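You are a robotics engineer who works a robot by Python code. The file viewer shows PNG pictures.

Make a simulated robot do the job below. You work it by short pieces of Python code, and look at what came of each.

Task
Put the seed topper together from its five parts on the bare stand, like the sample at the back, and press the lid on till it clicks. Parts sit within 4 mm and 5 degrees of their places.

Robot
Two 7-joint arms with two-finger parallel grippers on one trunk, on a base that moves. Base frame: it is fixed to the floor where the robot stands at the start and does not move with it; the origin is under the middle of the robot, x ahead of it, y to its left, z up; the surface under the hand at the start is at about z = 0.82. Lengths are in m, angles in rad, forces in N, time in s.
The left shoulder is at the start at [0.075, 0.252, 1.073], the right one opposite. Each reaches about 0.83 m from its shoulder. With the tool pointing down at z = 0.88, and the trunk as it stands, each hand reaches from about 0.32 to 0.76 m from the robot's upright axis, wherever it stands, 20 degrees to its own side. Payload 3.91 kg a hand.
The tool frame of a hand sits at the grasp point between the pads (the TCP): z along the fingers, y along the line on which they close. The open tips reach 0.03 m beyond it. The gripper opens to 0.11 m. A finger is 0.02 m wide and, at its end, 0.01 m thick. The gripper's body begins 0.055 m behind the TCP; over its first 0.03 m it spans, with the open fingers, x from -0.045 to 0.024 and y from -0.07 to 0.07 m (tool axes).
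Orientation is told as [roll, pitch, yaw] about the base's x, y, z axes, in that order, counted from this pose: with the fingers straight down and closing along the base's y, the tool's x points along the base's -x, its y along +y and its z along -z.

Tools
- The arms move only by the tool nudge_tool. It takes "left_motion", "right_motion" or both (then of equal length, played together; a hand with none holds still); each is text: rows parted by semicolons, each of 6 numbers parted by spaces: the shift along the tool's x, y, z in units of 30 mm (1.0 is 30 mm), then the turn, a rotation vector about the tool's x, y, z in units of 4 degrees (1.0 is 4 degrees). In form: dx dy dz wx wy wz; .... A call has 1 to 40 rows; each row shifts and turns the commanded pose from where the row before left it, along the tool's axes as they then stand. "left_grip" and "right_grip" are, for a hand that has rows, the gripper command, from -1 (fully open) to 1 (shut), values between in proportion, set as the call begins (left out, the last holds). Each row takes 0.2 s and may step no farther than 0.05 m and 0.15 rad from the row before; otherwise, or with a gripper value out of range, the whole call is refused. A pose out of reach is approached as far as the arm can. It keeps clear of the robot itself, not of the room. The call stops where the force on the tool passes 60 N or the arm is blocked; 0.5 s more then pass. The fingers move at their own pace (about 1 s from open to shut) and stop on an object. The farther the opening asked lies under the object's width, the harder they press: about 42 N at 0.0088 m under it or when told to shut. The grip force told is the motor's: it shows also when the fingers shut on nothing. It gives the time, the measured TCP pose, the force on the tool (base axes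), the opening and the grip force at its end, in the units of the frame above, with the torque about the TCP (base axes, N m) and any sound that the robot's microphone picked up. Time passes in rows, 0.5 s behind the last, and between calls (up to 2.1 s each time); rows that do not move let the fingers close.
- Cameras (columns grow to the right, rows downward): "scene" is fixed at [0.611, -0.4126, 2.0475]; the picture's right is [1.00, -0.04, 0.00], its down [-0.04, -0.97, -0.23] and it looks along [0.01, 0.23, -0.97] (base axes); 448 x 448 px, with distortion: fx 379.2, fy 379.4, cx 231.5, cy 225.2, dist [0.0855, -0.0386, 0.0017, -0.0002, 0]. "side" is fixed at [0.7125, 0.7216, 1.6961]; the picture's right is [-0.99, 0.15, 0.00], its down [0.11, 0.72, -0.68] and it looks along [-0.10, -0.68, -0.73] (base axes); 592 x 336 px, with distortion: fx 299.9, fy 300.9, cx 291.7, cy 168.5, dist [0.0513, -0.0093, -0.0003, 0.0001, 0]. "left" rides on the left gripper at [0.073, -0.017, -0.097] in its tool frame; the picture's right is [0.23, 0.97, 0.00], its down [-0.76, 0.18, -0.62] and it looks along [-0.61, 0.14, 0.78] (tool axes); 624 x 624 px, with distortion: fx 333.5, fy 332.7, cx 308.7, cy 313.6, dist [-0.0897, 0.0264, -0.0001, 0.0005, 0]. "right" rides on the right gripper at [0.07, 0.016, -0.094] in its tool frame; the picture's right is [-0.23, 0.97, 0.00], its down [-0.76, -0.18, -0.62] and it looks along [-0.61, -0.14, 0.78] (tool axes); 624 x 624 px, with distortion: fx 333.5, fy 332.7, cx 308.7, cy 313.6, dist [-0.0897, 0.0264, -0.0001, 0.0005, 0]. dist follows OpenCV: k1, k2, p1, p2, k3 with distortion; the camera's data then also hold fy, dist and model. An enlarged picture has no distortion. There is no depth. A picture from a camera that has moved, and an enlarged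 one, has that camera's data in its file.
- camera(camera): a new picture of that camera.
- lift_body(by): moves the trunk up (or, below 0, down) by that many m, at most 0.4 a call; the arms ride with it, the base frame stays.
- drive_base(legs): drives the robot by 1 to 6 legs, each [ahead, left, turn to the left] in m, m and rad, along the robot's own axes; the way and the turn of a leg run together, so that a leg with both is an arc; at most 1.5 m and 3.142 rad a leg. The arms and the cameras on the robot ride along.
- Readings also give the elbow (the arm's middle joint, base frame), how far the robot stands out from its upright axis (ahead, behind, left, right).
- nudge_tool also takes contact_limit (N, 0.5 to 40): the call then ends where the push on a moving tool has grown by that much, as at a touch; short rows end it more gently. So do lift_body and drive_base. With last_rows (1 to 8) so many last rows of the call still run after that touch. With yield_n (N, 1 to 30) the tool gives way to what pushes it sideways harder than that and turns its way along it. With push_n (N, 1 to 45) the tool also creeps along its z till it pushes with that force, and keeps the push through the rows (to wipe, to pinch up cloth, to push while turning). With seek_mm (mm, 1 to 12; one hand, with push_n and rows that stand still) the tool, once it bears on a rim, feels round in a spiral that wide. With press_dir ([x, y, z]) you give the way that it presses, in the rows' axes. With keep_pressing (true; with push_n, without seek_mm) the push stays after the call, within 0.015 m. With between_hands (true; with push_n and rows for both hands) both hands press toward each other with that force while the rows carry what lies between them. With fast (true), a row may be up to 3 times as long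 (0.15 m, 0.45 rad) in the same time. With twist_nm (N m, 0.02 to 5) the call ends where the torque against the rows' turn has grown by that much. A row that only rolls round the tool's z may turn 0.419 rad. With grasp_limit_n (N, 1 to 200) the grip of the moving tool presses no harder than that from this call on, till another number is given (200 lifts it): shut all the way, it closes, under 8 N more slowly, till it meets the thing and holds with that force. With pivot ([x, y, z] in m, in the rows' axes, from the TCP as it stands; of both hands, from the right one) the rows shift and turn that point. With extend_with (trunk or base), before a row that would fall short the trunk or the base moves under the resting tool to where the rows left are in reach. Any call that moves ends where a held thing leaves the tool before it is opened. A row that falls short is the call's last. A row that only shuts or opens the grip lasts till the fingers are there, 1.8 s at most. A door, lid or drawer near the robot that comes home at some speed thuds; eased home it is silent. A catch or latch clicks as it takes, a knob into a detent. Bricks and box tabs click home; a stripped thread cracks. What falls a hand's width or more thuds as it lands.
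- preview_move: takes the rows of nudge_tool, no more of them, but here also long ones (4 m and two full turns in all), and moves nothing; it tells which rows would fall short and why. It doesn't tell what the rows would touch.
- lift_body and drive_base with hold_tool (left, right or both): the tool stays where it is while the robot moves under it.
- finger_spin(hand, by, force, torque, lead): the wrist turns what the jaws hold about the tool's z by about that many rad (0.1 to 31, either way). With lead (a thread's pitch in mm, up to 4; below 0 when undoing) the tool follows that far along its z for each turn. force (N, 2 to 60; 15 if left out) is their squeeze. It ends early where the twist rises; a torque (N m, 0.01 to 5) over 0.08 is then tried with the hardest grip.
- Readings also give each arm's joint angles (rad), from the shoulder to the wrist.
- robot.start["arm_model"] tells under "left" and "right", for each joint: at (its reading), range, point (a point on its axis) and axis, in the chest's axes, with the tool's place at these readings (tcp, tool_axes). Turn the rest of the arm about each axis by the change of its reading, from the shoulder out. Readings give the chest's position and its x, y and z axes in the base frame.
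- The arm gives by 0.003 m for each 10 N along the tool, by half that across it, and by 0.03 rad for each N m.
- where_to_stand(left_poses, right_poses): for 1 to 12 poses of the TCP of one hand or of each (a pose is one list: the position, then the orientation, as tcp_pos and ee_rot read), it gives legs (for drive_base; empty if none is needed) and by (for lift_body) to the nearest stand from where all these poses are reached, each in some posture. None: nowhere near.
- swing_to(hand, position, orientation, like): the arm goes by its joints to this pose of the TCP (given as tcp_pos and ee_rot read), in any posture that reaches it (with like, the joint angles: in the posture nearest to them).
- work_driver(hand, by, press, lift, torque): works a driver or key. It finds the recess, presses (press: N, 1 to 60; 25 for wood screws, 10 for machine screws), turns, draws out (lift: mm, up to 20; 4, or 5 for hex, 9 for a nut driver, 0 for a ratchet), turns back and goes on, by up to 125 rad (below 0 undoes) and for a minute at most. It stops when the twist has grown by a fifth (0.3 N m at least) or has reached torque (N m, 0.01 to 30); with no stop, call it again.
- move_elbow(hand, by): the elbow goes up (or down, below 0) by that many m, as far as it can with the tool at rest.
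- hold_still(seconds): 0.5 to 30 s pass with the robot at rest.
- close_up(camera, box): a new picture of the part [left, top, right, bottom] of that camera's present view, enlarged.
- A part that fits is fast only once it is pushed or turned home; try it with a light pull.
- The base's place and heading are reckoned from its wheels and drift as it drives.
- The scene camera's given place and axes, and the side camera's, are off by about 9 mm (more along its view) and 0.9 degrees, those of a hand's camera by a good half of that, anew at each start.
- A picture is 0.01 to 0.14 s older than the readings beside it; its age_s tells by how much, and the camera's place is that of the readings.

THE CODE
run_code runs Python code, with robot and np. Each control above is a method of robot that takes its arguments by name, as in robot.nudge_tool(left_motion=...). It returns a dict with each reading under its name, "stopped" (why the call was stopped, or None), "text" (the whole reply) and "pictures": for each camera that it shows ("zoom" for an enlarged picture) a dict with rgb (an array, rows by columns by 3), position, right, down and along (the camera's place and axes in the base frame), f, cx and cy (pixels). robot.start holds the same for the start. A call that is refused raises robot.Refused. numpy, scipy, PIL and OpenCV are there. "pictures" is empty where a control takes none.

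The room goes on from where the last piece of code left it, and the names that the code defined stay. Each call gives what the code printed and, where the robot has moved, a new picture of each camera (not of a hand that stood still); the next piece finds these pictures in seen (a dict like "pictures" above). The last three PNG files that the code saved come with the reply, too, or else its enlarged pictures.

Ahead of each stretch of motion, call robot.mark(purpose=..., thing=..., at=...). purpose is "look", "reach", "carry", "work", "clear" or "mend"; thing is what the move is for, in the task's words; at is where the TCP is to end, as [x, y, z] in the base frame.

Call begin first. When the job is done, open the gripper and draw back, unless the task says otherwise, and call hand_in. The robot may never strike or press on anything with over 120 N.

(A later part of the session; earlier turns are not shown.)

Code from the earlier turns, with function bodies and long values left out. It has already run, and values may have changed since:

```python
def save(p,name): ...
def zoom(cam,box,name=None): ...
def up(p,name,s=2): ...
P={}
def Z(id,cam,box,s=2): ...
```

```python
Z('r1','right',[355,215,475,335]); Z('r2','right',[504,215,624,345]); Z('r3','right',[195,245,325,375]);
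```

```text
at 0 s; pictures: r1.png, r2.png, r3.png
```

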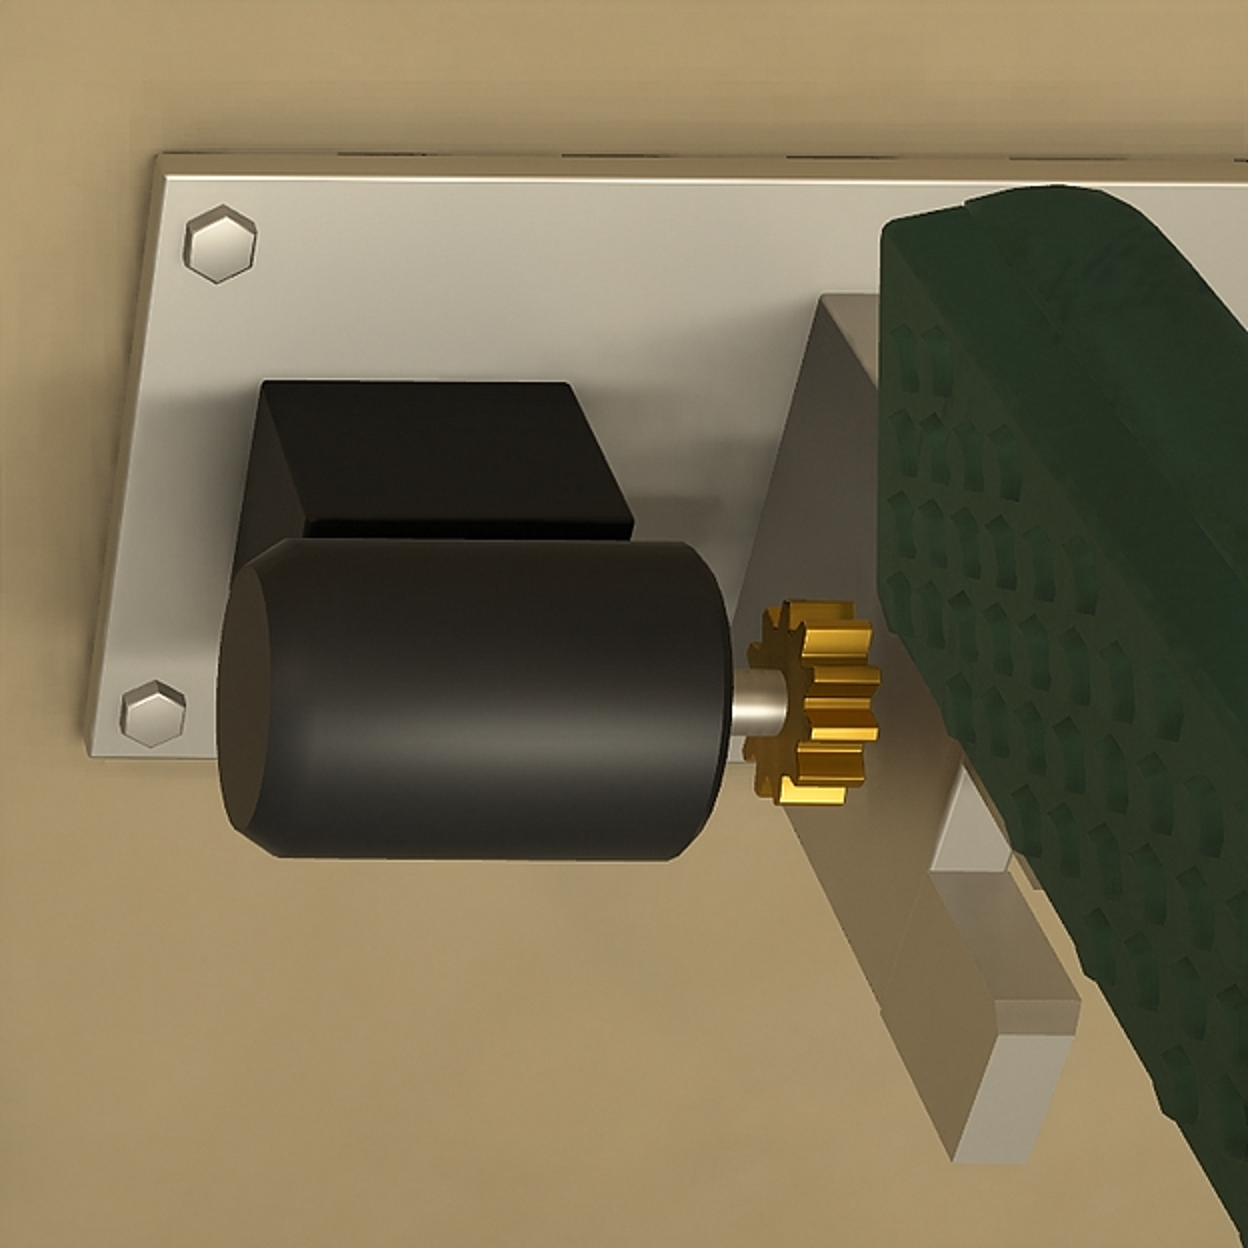

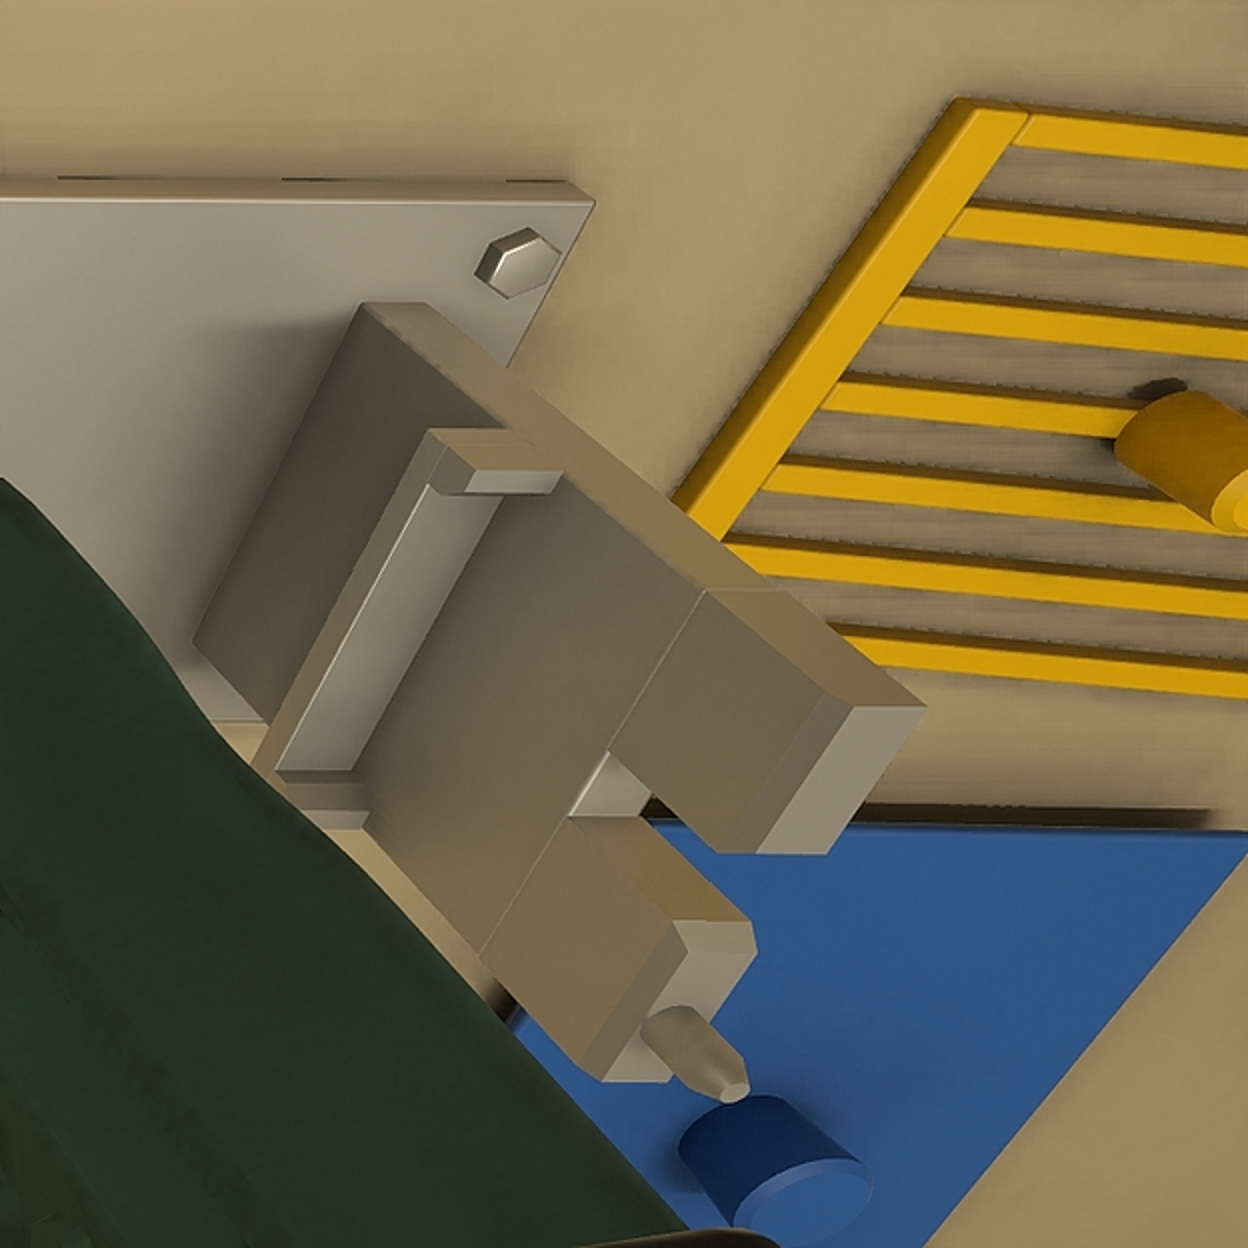

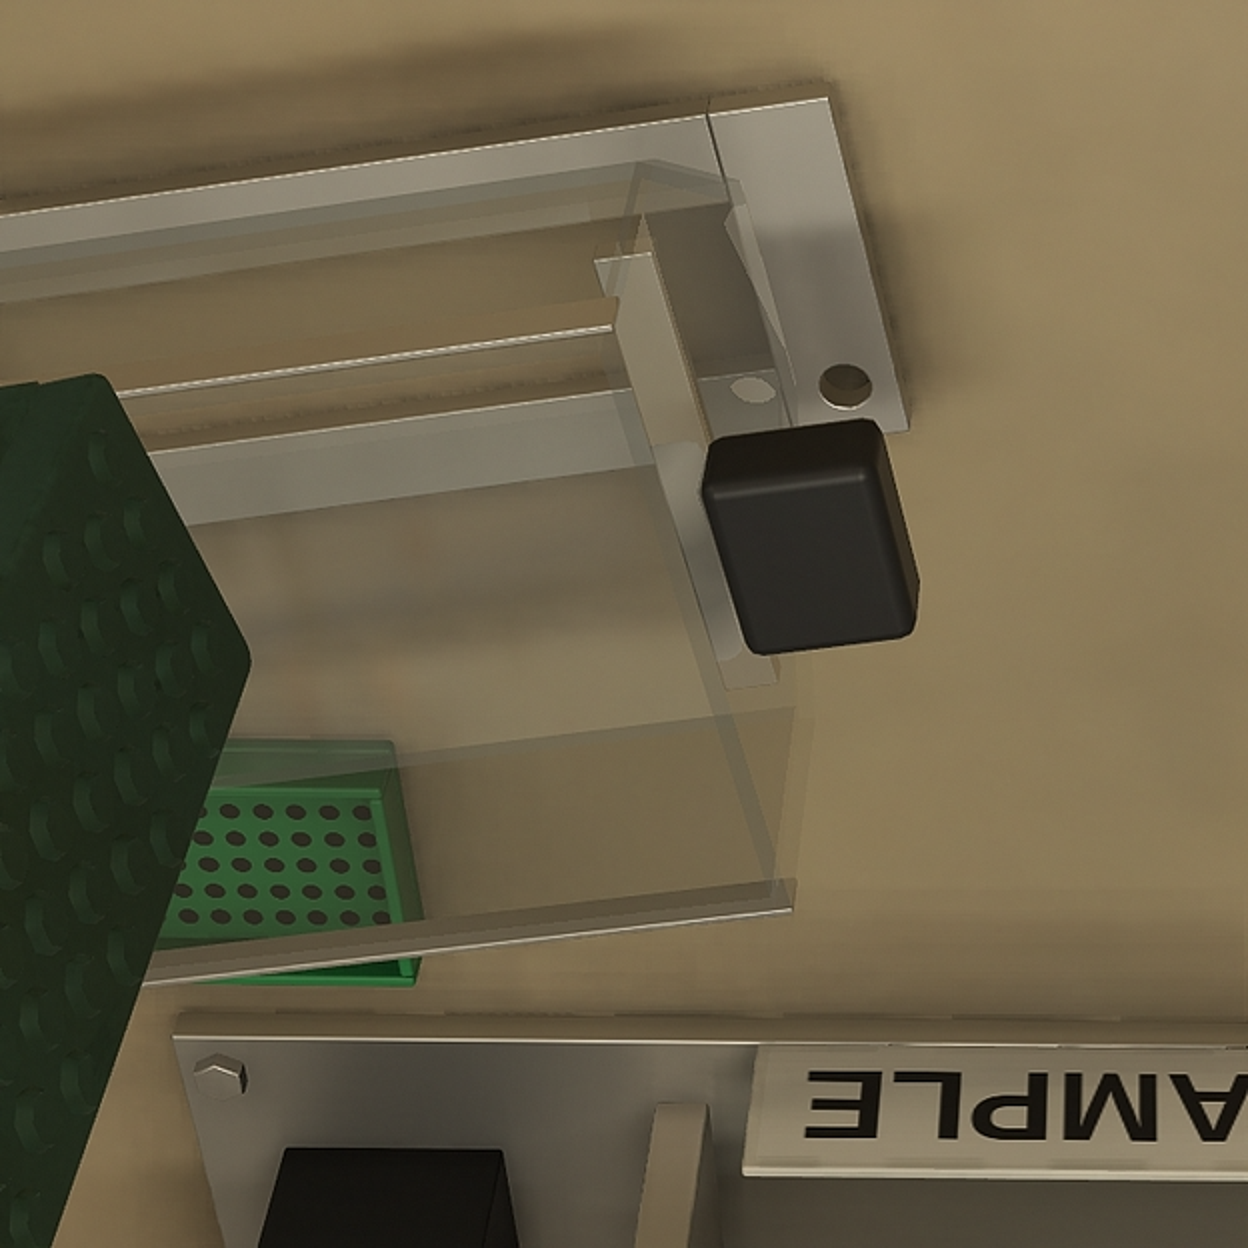

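```python
Z('l1','left',[0,145,160,305]); Z('l2','left',[175,240,285,350]); Z('l3','left',[265,240,405,380]);
```

```text
at 0 s; pictures: l1.png, l2.png, l3.png
```

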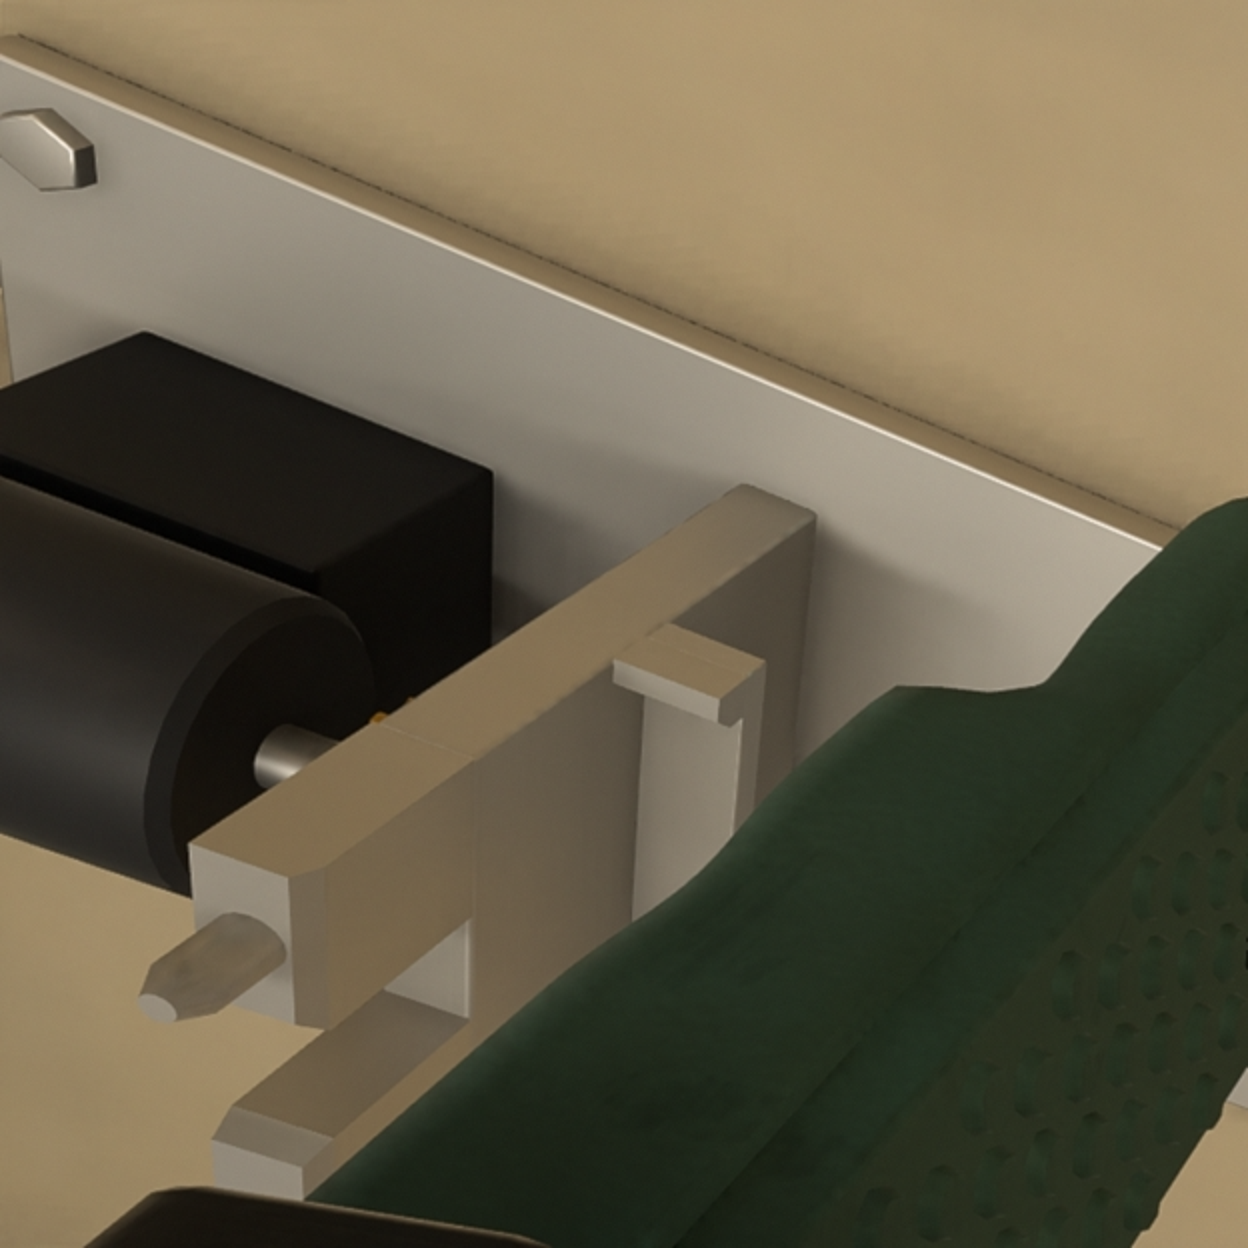

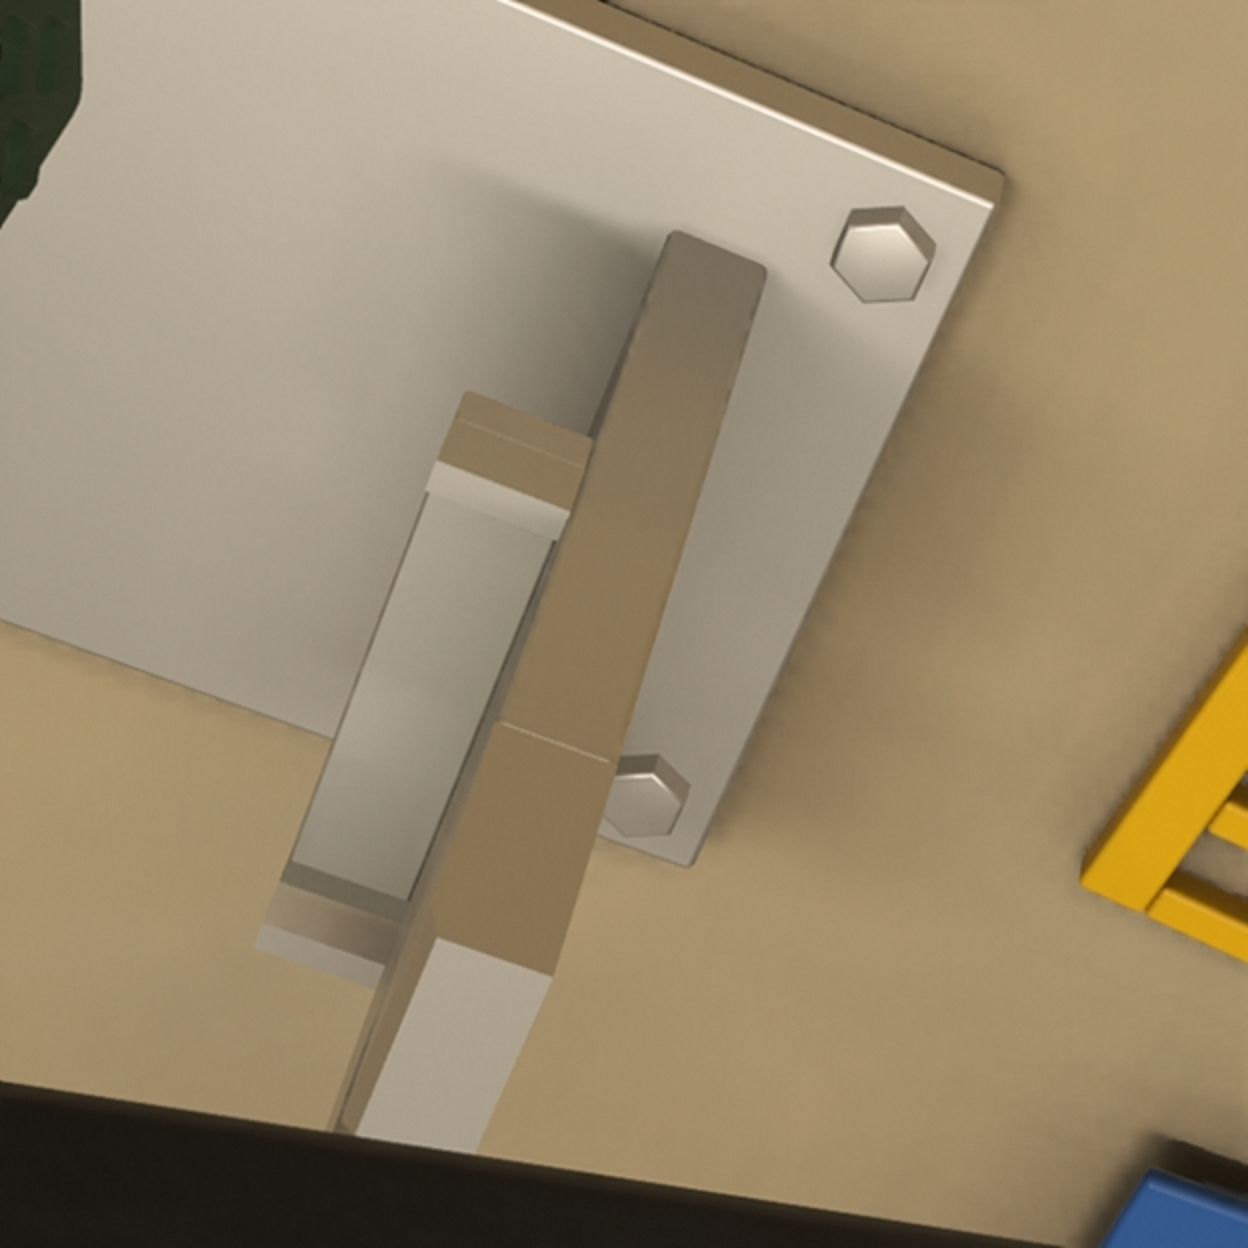

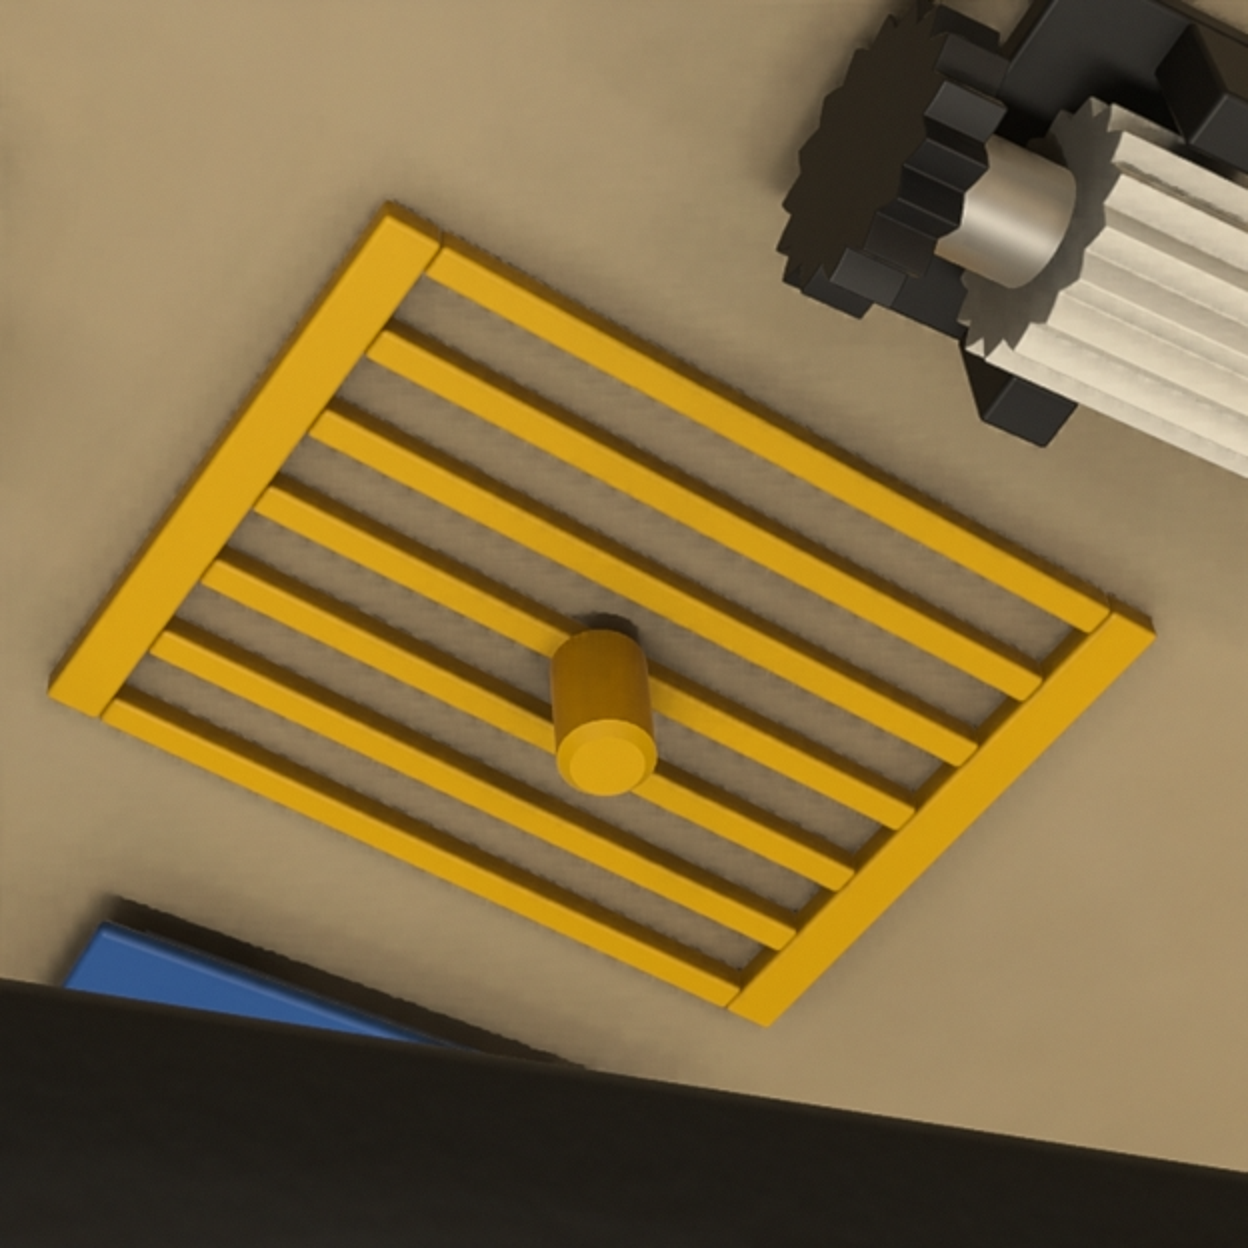

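```python
Z('d4','side',[220,75,319,131]); Z('d5','side',[165,92,264,148]); Z('d6','side',[225,222,365,302]);
```

```text
at 0 s; pictures: d4.png, d5.png, d6.png
```

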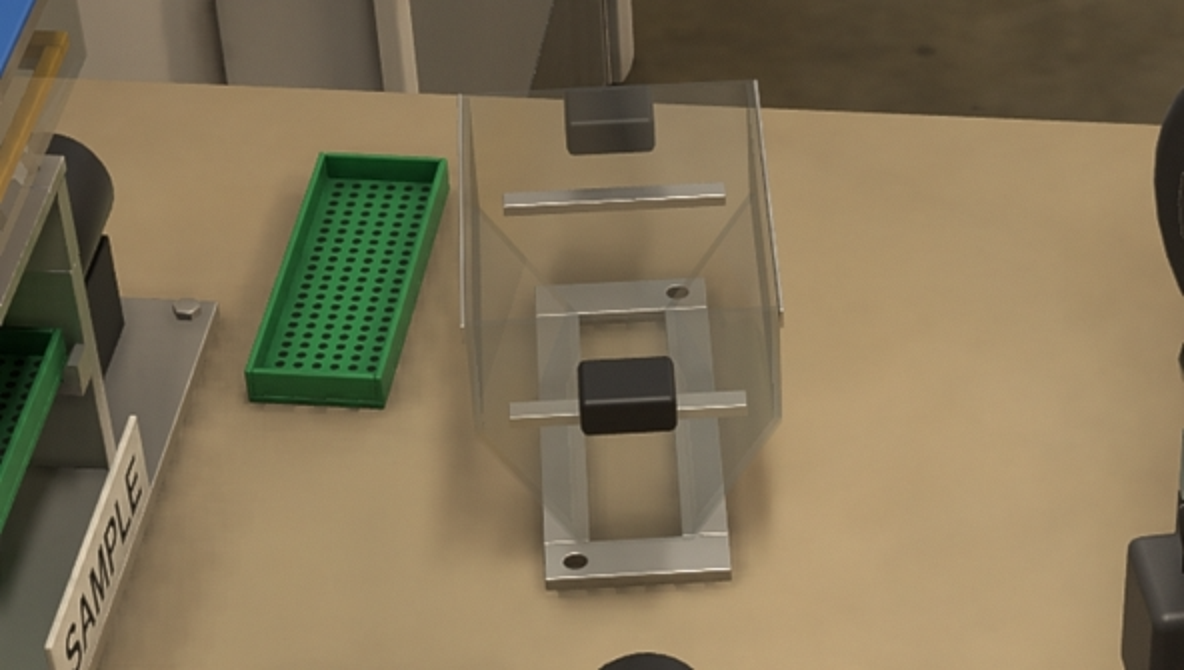

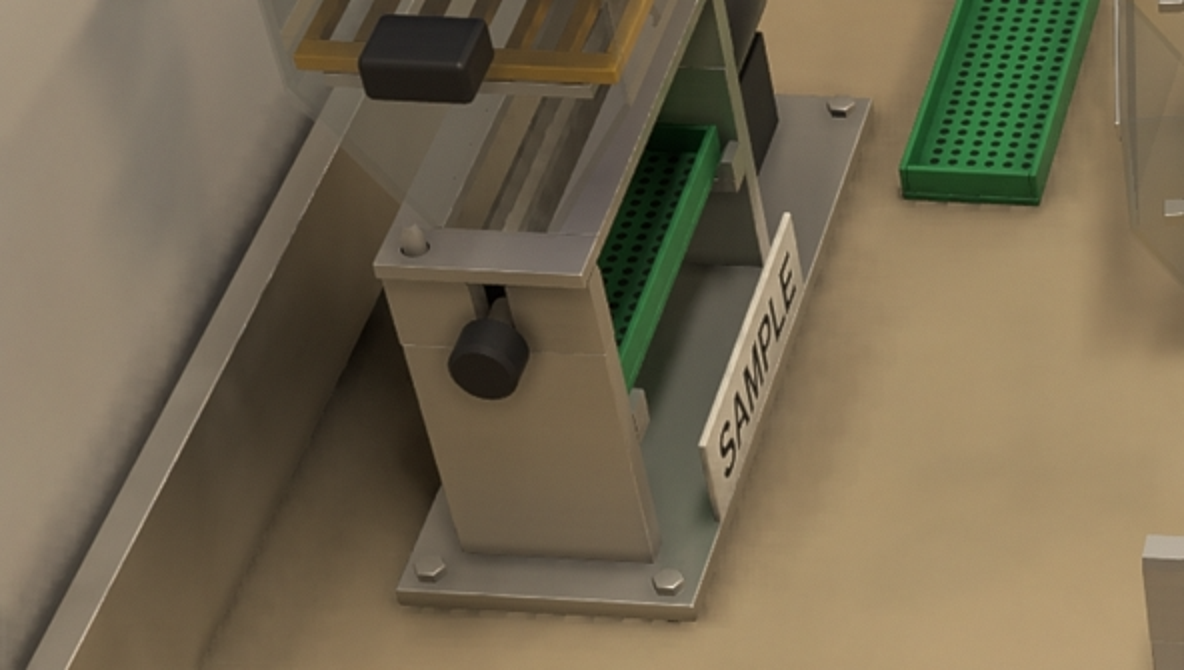

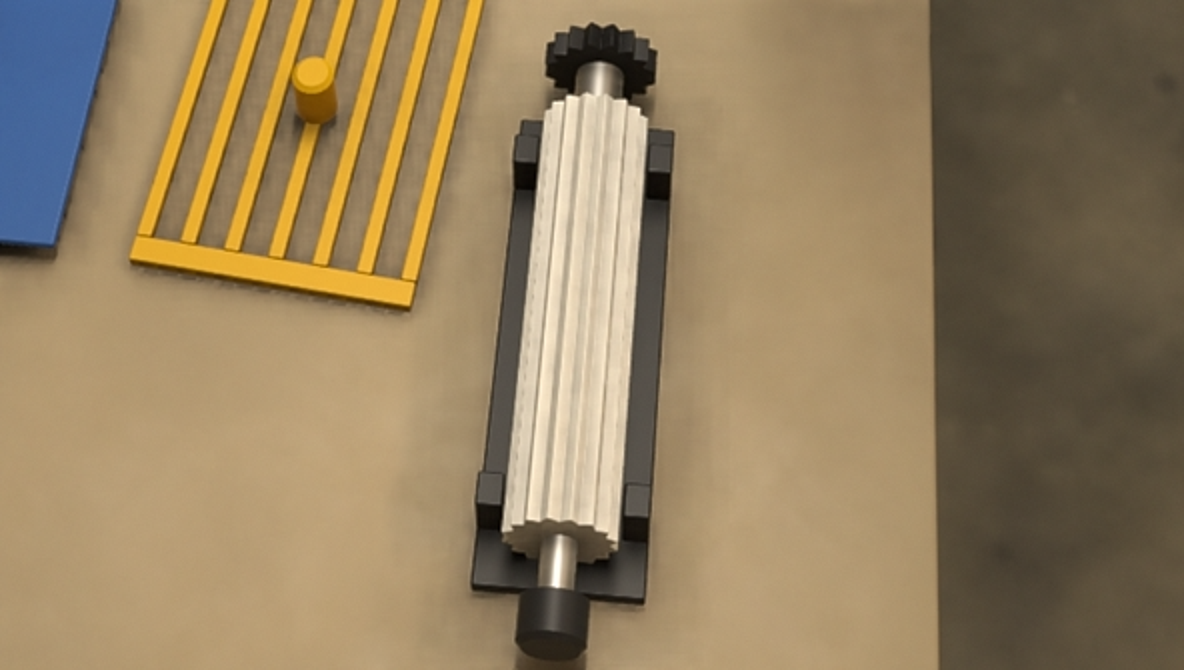

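```python
Z('d7','side',[165,60,264,116]); Z('s7','scene',[285,262,373,350]); Z('r4','right',[140,250,250,360]);
```

```text
at 0 s; pictures: d7.png, s7.png, r4.png
```

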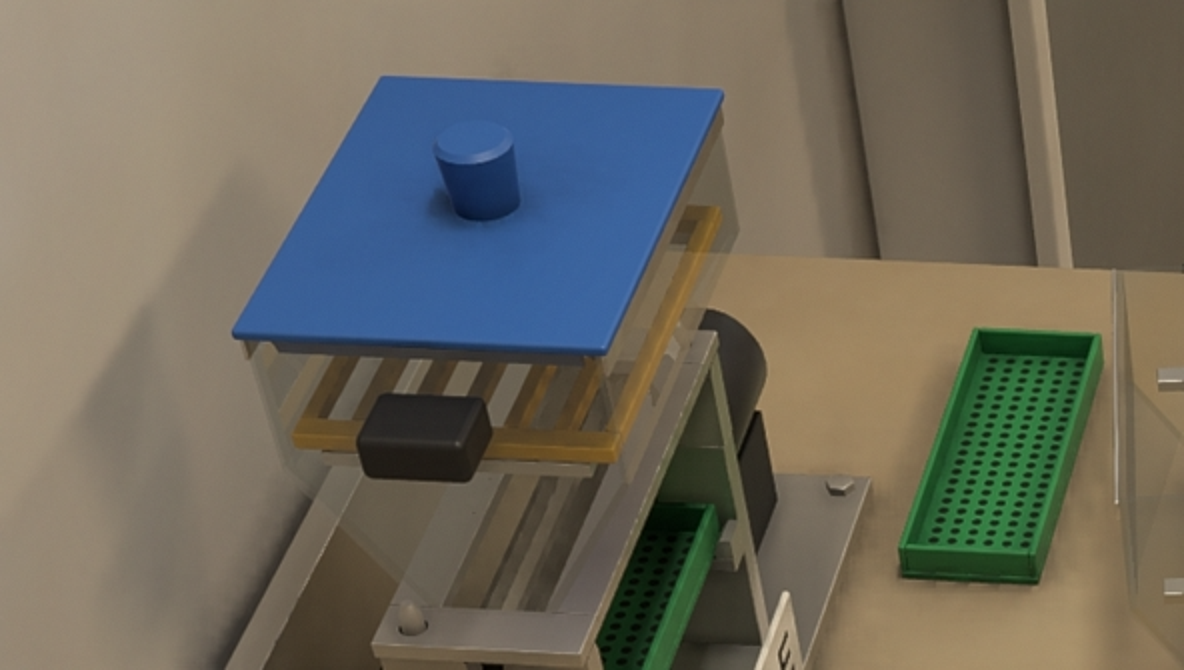

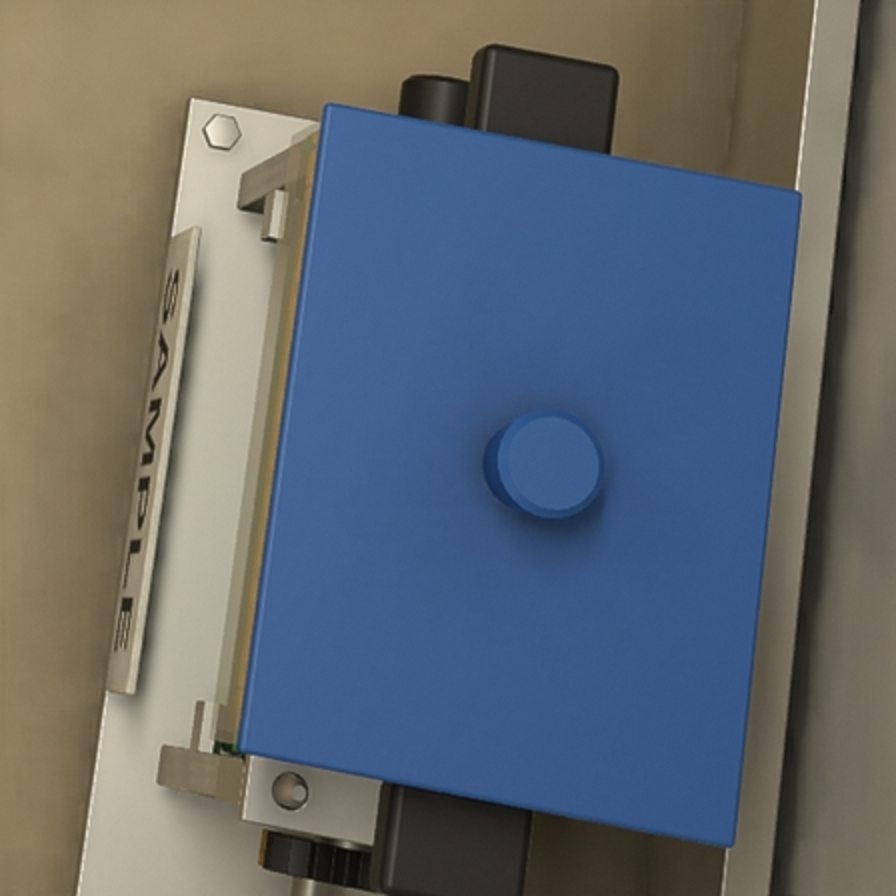

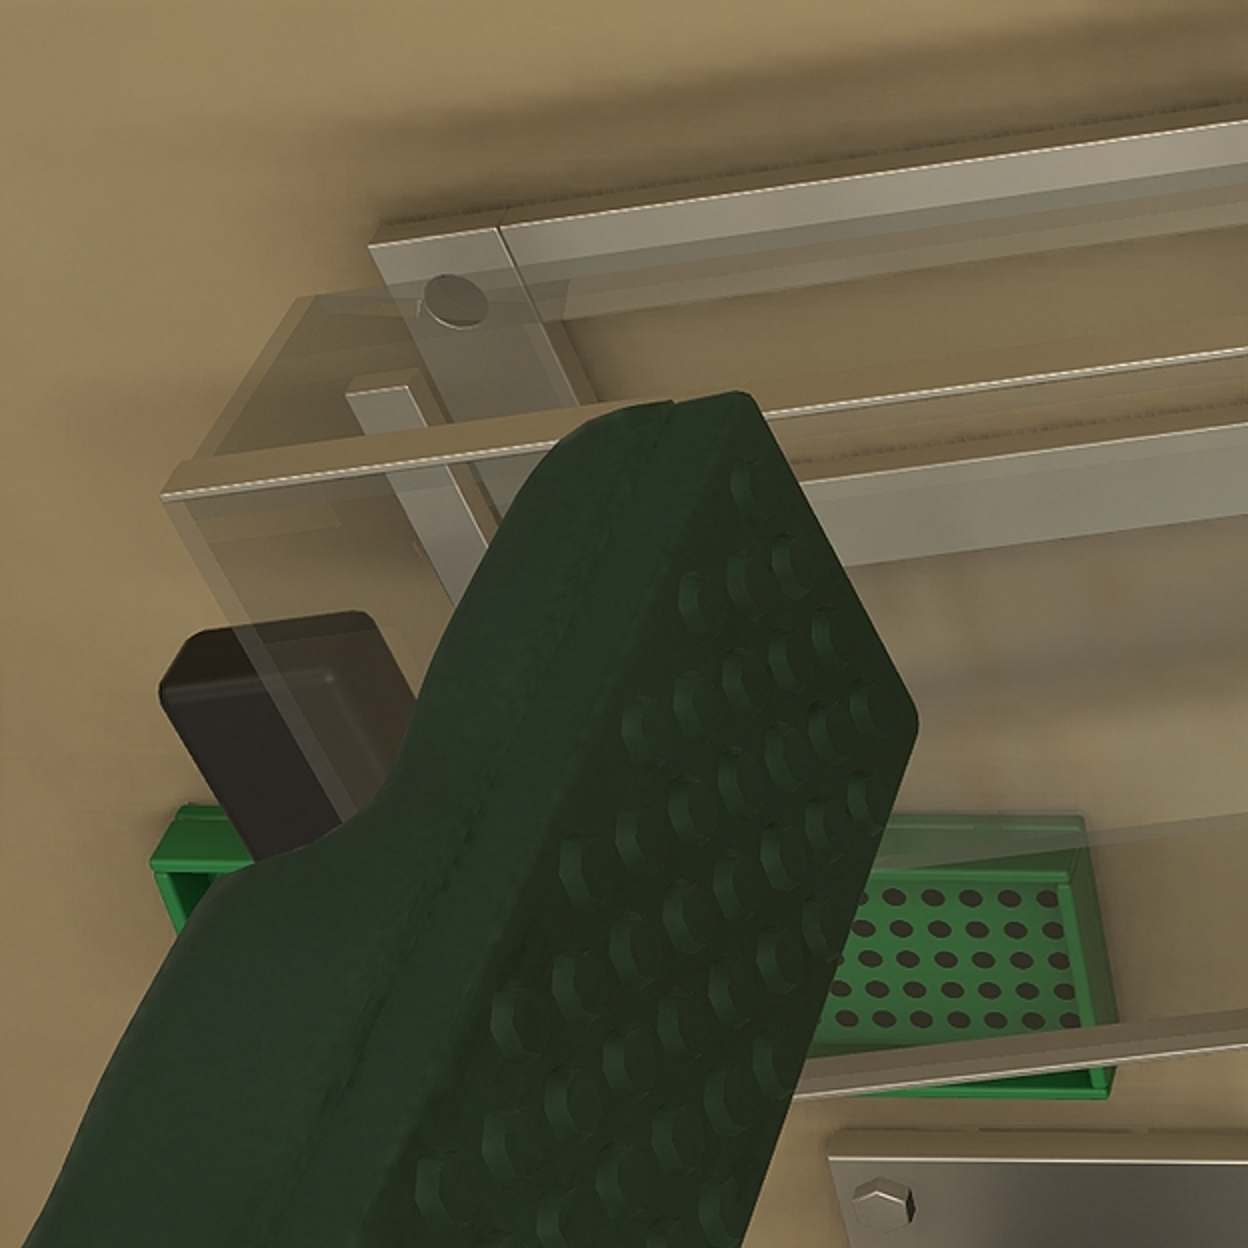

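```python
from scipy.optimize import least_squares
from scipy.spatial.transform import Rotation as Rot
np.set_printoptions(precision=4,suppress=True,linewidth=160)
OBS={
'b_nL':dict(s1=(308,222),d2=(686,488),r2=(527,268),l2=(881,264)),
'b_fL':dict(s1=(609,276),d2=(397,469),l2=(643,806)),
'b_nR':dict(s2=(256,677),d1=(783,275),r1=(221,252)),
'b_fR':dict(s2=(572,737),r1=(154,719)),
'c_nL':dict(s1=(280,193),d2=(720,523),r2=(595,203),l2=(994,207)),
'c_fL':dict(s1=(648,258),d2=(359,499),l2=(691,867)),
'c_nR':dict(s2=(214,707),d1=(817,265),r1=(165,179)),
'c_fR':dict(s2=(605,778),r1=(91,757)),
'pinL':dict(s1=(568,126),d2=(429,118),r2=(735,1092)),
'pinR':dict(s1=(259,739),s2=(403,202),d1=(677,161),l1=(158,1008)),
'u_nL':dict(s1=(342,90),d2=(648,186),r2=(927,706),l2=(553,976)),
'u_fL':dict(s1=(613,138),d2=(389,171),r2=(667,1082)),
'u_fR':dict(s2=(631,285),d1=(492,179),r1=(953,1162)),
'u_nR':dict(s2=(351,234),d1=(720,190),l1=(190,843)),
'g_nR':dict(s3=(34,553),d3=(1109,157),l3=(389,215),r2=(977,110)),
'g_nL':dict(s3=(132,240),d3=(1010,582),l3=(1156,635)),
'g_fL':dict(s3=(378,305),d3=(657,523),l3=(767,1026)),
'g_fR':dict(s3=(287,620),d3=(791,110),l3=(49,693)),
'g_k':dict(s3=(211,399),d3=(886,290),l3=(607,764)),
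'l_nR':dict(s3=(397,573),d3=(650,162),l3=(103,925)),
'l_nL':dict(s3=(447,310),d3=(563,505)),
'l_fL':dict(s3=(829,381),d3=(37,459)),
'l_fR':dict(s3=(788,646),d3=(165,121)),
'l_k':dict(s3=(624,449),d3=(338,262),r2=(808,1208)),
'h_hL':dict(s4=(530,129),d4=(575,561),r3=(846,387)),
'h_hR':dict(s4=(361,727),d4=(677,292),r4=(456,302)),
'h_nL':dict(s4=(338,94),d4=(731,571),r3=(828,98)),
'h_fL':dict(s4=(568,99),d4=(546,579),r3=(909,430)),
'h_nR':dict(s4=(322,761),d4=(705,279),r4=(370,246)),
'h_fR':dict(s4=(560,766),d4=(536,285)),
'hr_nL':dict(s4=(249,146),d4=(782,315),r3=(613,328)),
'hr_fL':dict(s4=(664,155),d4=(462,326),r3=(793,910)),
'hr_nR':dict(s4=(231,734),d4=(756,80),r4=(162,498)),
'hr_fR':dict(s4=(661,743),d4=(460,95)),
'hl_nL':dict(s4=(301,193),r3=(595,261),d4=(745,391)),
'hl_nR':dict(s4=(288,670),r4=(409,387),d4=(725,195)),
't_nL':dict(s5=(182,105),d4=(385,375),r3=(385,790)),
't_fL':dict(s5=(389,149),d4=(246,372),r3=(416,985)),
't_nR':dict(s5=(82,740),d4=(447,157),r4=(150,864)),
't_fR':dict(s5=(293,783),d4=(320,153)),
'Sb_nR':dict(s5=(487,360),d5=(840,104),r3=(217,1083)),
'Sc_nR':dict(s5=(442,387),d5=(873,99),r3=(174,1038)),
'Sb_nL':dict(s7=(223,131),d5=(668,579)),
'Sc_nL':dict(s7=(191,99),d5=(694,606)),
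'Sl_nL':dict(s7=(325,103),d7=(606,351)),
'Sl_fL':dict(s7=(802,193),d7=(232,333)),
'Sl_nR':dict(s7=(239,751),d7=(724,90)),
'Sl_fR':dict(s7=(734,847),d7=(381,76)),
'Sl_k':dict(s7=(553,464),d7=(474,139)),
}
def grp(pre): return [pre+s for s in ('nL','fL','nR','fR')]
LEVEL=[grp('b_')+['Sb_nR','Sb_nL'],grp('c_')+['Sc_nR','Sc_nL'],['pinL','pinR'],grp('u_'),grp('g_'),grp('l_'),grp('h_')+['h_hL','h_hR'],grp('hr_'),grp('t_'),grp('Sl_')]
CAMS=['scene','side','left','right']
COR={c:np.zeros(6) for c in CAMS}
def campose(p,cor=None):
    cor=COR if cor is None else cor
    if 'R0' not in p:
        R=np.array([p['right'],p['down'],p['along']]).T
        U,_,Vt=np.linalg.svd(R); p['R0']=U@Vt
    R=p['R0']; c=cor[p['cam']]
    return np.array(p['position'])+R@c[:3], R@Rot.from_rotvec(c[3:]).as_matrix()
def proj(p,X,cor=None,pose=None):
    C,R=campose(p,cor) if pose is None else pose
    q=(np.asarray(X)-C)@R
    u=p['f']*q[...,0]/q[...,2]+p['cx']; v=p['f']*q[...,1]/q[...,2]+p['cy']
    s=p['s']
    return np.stack([(u+0.5)*s-0.5,(v+0.5)*s-0.5],-1)
def ray(p,uv):
    C,R=campose(p); s=p['s']
    u=(uv[0]+0.5)/s-0.5; v=(uv[1]+0.5)/s-0.5
    d=R@np.array([(u-p['cx'])/p['f'],(v-p['cy'])/p['f'],1]); return C,d/np.linalg.norm(d)
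def tri(o):
    A=np.zeros((3,3));b=np.zeros(3)
    for k,uv in o.items():
        C,d=ray(P[k],uv); M=np.eye(3)-np.outer(d,d); A+=M;b+=M@C
    return np.linalg.solve(A,b)
def onz(k,uv,z):
    C,d=ray(P[k],uv); return C+d*(z-C[2])/d[2]
def BA(verbose=True):
    global COR,X
    names=list(OBS); x0=np.concatenate([np.concatenate([COR[c] for c in CAMS])]+[tri(OBS[n]) for n in names])
    def res(x,lab=None):
        cor={c:x[6*i:6*i+6] for i,c in enumerate(CAMS)}; Xs=dict(zip(names,x[24:].reshape(-1,3)))
        poses={k:campose(p,cor) for k,p in P.items()}
        r=[]
        for n in names:
            for k,uv in OBS[n].items():
                e=(proj(P[k],Xs[n],pose=poses[k])-uv); r+=list(e/(1.5 if P[k]['cam'] in('scene','side') else 2.5))
                if lab is not None: lab.append((n,k,e))
        for c in CAMS:
            sp,sr=(0.006,0.009) if c in('scene','side') else (0.003,0.005)
            r+=list(cor[c][:3]/sp)+list(cor[c][3:]/sr)
        for g in LEVEL:
            z=np.array([Xs[n][2] for n in g]); r+=list((z-z.mean())/0.0004)
        return np.array(r)
    s=least_squares(res,x0,loss='soft_l1',x_scale=0.001)
    COR={c:s.x[6*i:6*i+6] for i,c in enumerate(CAMS)}; X=dict(zip(names,s.x[24:].reshape(-1,3)))
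    lab=[];res(s.x,lab)
    print('rms',np.sqrt(np.mean([e@e for _,_,e in lab])))
    for n,k,e in lab:
        if np.linalg.norm(e)>4: print('  out',n,k,e)
    for c in CAMS: print(c,COR[c])
    if verbose:
        for n in names: print(n,X[n])
BA()
```

```text
rms 1.1036001716917778
scene [ 0.0059  0.0003 -0.0011  0.0201  0.0059  0.004 ]
side [ 0.0053 -0.0007  0.0018 -0.007  -0.0076 -0.0014]
left [-0.0016  0.0024  0.006   0.0034  0.0016  0.0011]
right [ 0.0003 -0.0034 -0.0102 -0.0073 -0.0086 -0.0066]
b_nL [0.6667 0.0764 0.8285]
b_fL [0.752  0.0564 0.8284]
b_nR [ 0.5993 -0.209   0.8283]
b_fR [ 0.6839 -0.2292  0.8284]
c_nL [0.6588 0.0876 0.8245]
c_fL [0.764  0.0629 0.8245]
c_nR [ 0.5871 -0.2159  0.8245]
c_fR [ 0.6924 -0.2404  0.8244]
pinL [0.7286 0.0441 0.9671]
pinR [ 0.6419 -0.1152  0.9671]
u_nL [0.6717 0.0637 0.951 ]
u_fL [0.7416 0.0472 0.951 ]
u_fR [ 0.6985 -0.1345  0.9509]
u_nR [ 0.6289 -0.1184  0.9509]
g_nR [0.6562 0.1474 0.8223]
g_nL [0.7037 0.2877 0.8222]
g_fL [0.8049 0.2535 0.8222]
g_fR [0.757  0.1133 0.8223]
g_k [0.7306 0.2004 0.8473]
l_nR [0.8025 0.1303 0.8277]
l_nL [0.8318 0.2467 0.8277]
l_fL [0.9871 0.208  0.8277]
l_fR [0.9578 0.0911 0.8279]
l_k [0.8946 0.1688 0.8523]
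h_hL [ 0.6575 -0.3789  0.8225]
h_hR [ 0.5982 -0.5503  0.8225]
h_nL [ 0.5988 -0.3653  0.8223]
h_fL [ 0.6696 -0.3702  0.8224]
h_nR [ 0.586  -0.559   0.8223]
h_fR [ 0.6566 -0.5638  0.8226]
hr_nL [ 0.5746 -0.3826  0.9256]
hr_fL [ 0.6913 -0.3904  0.9258]
hr_nR [ 0.5642 -0.5388  0.9259]
hr_fR [ 0.681  -0.5464  0.9258]
hl_nL [ 0.5877 -0.3957  0.8823]
hl_nR [ 0.579  -0.5272  0.8824]
t_nL [ 0.7235 -0.4941  0.8331]
t_fL [ 0.7784 -0.5079  0.8326]
t_nR [ 0.6869 -0.6508  0.8329]
t_fR [ 0.7411 -0.6636  0.8327]
Sb_nR [ 0.8011 -0.5633  0.8283]
Sc_nR [ 0.7889 -0.5699  0.8245]
Sb_nL [ 0.8688 -0.2779  0.8284]
Sc_nL [ 0.8604 -0.2669  0.8244]
Sl_nL [ 0.8467 -0.2981  1.0634]
Sl_fL [ 0.9642 -0.3261  1.0636]
Sl_nR [ 0.81   -0.4541  1.0637]
Sl_fR [ 0.9274 -0.4817  1.0638]
Sl_k [ 0.887  -0.3902  1.088 ]
at 0 s; pictures: none, as the robot has not moved
```

```python
Z('g1','side',[260,65,460,178]); Z('g2','scene',[110,55,220,165]); Z('g3','side',[290,120,590,290]);
```

```text
at 0 s; pictures: g1.png, g2.png, g3.png
```

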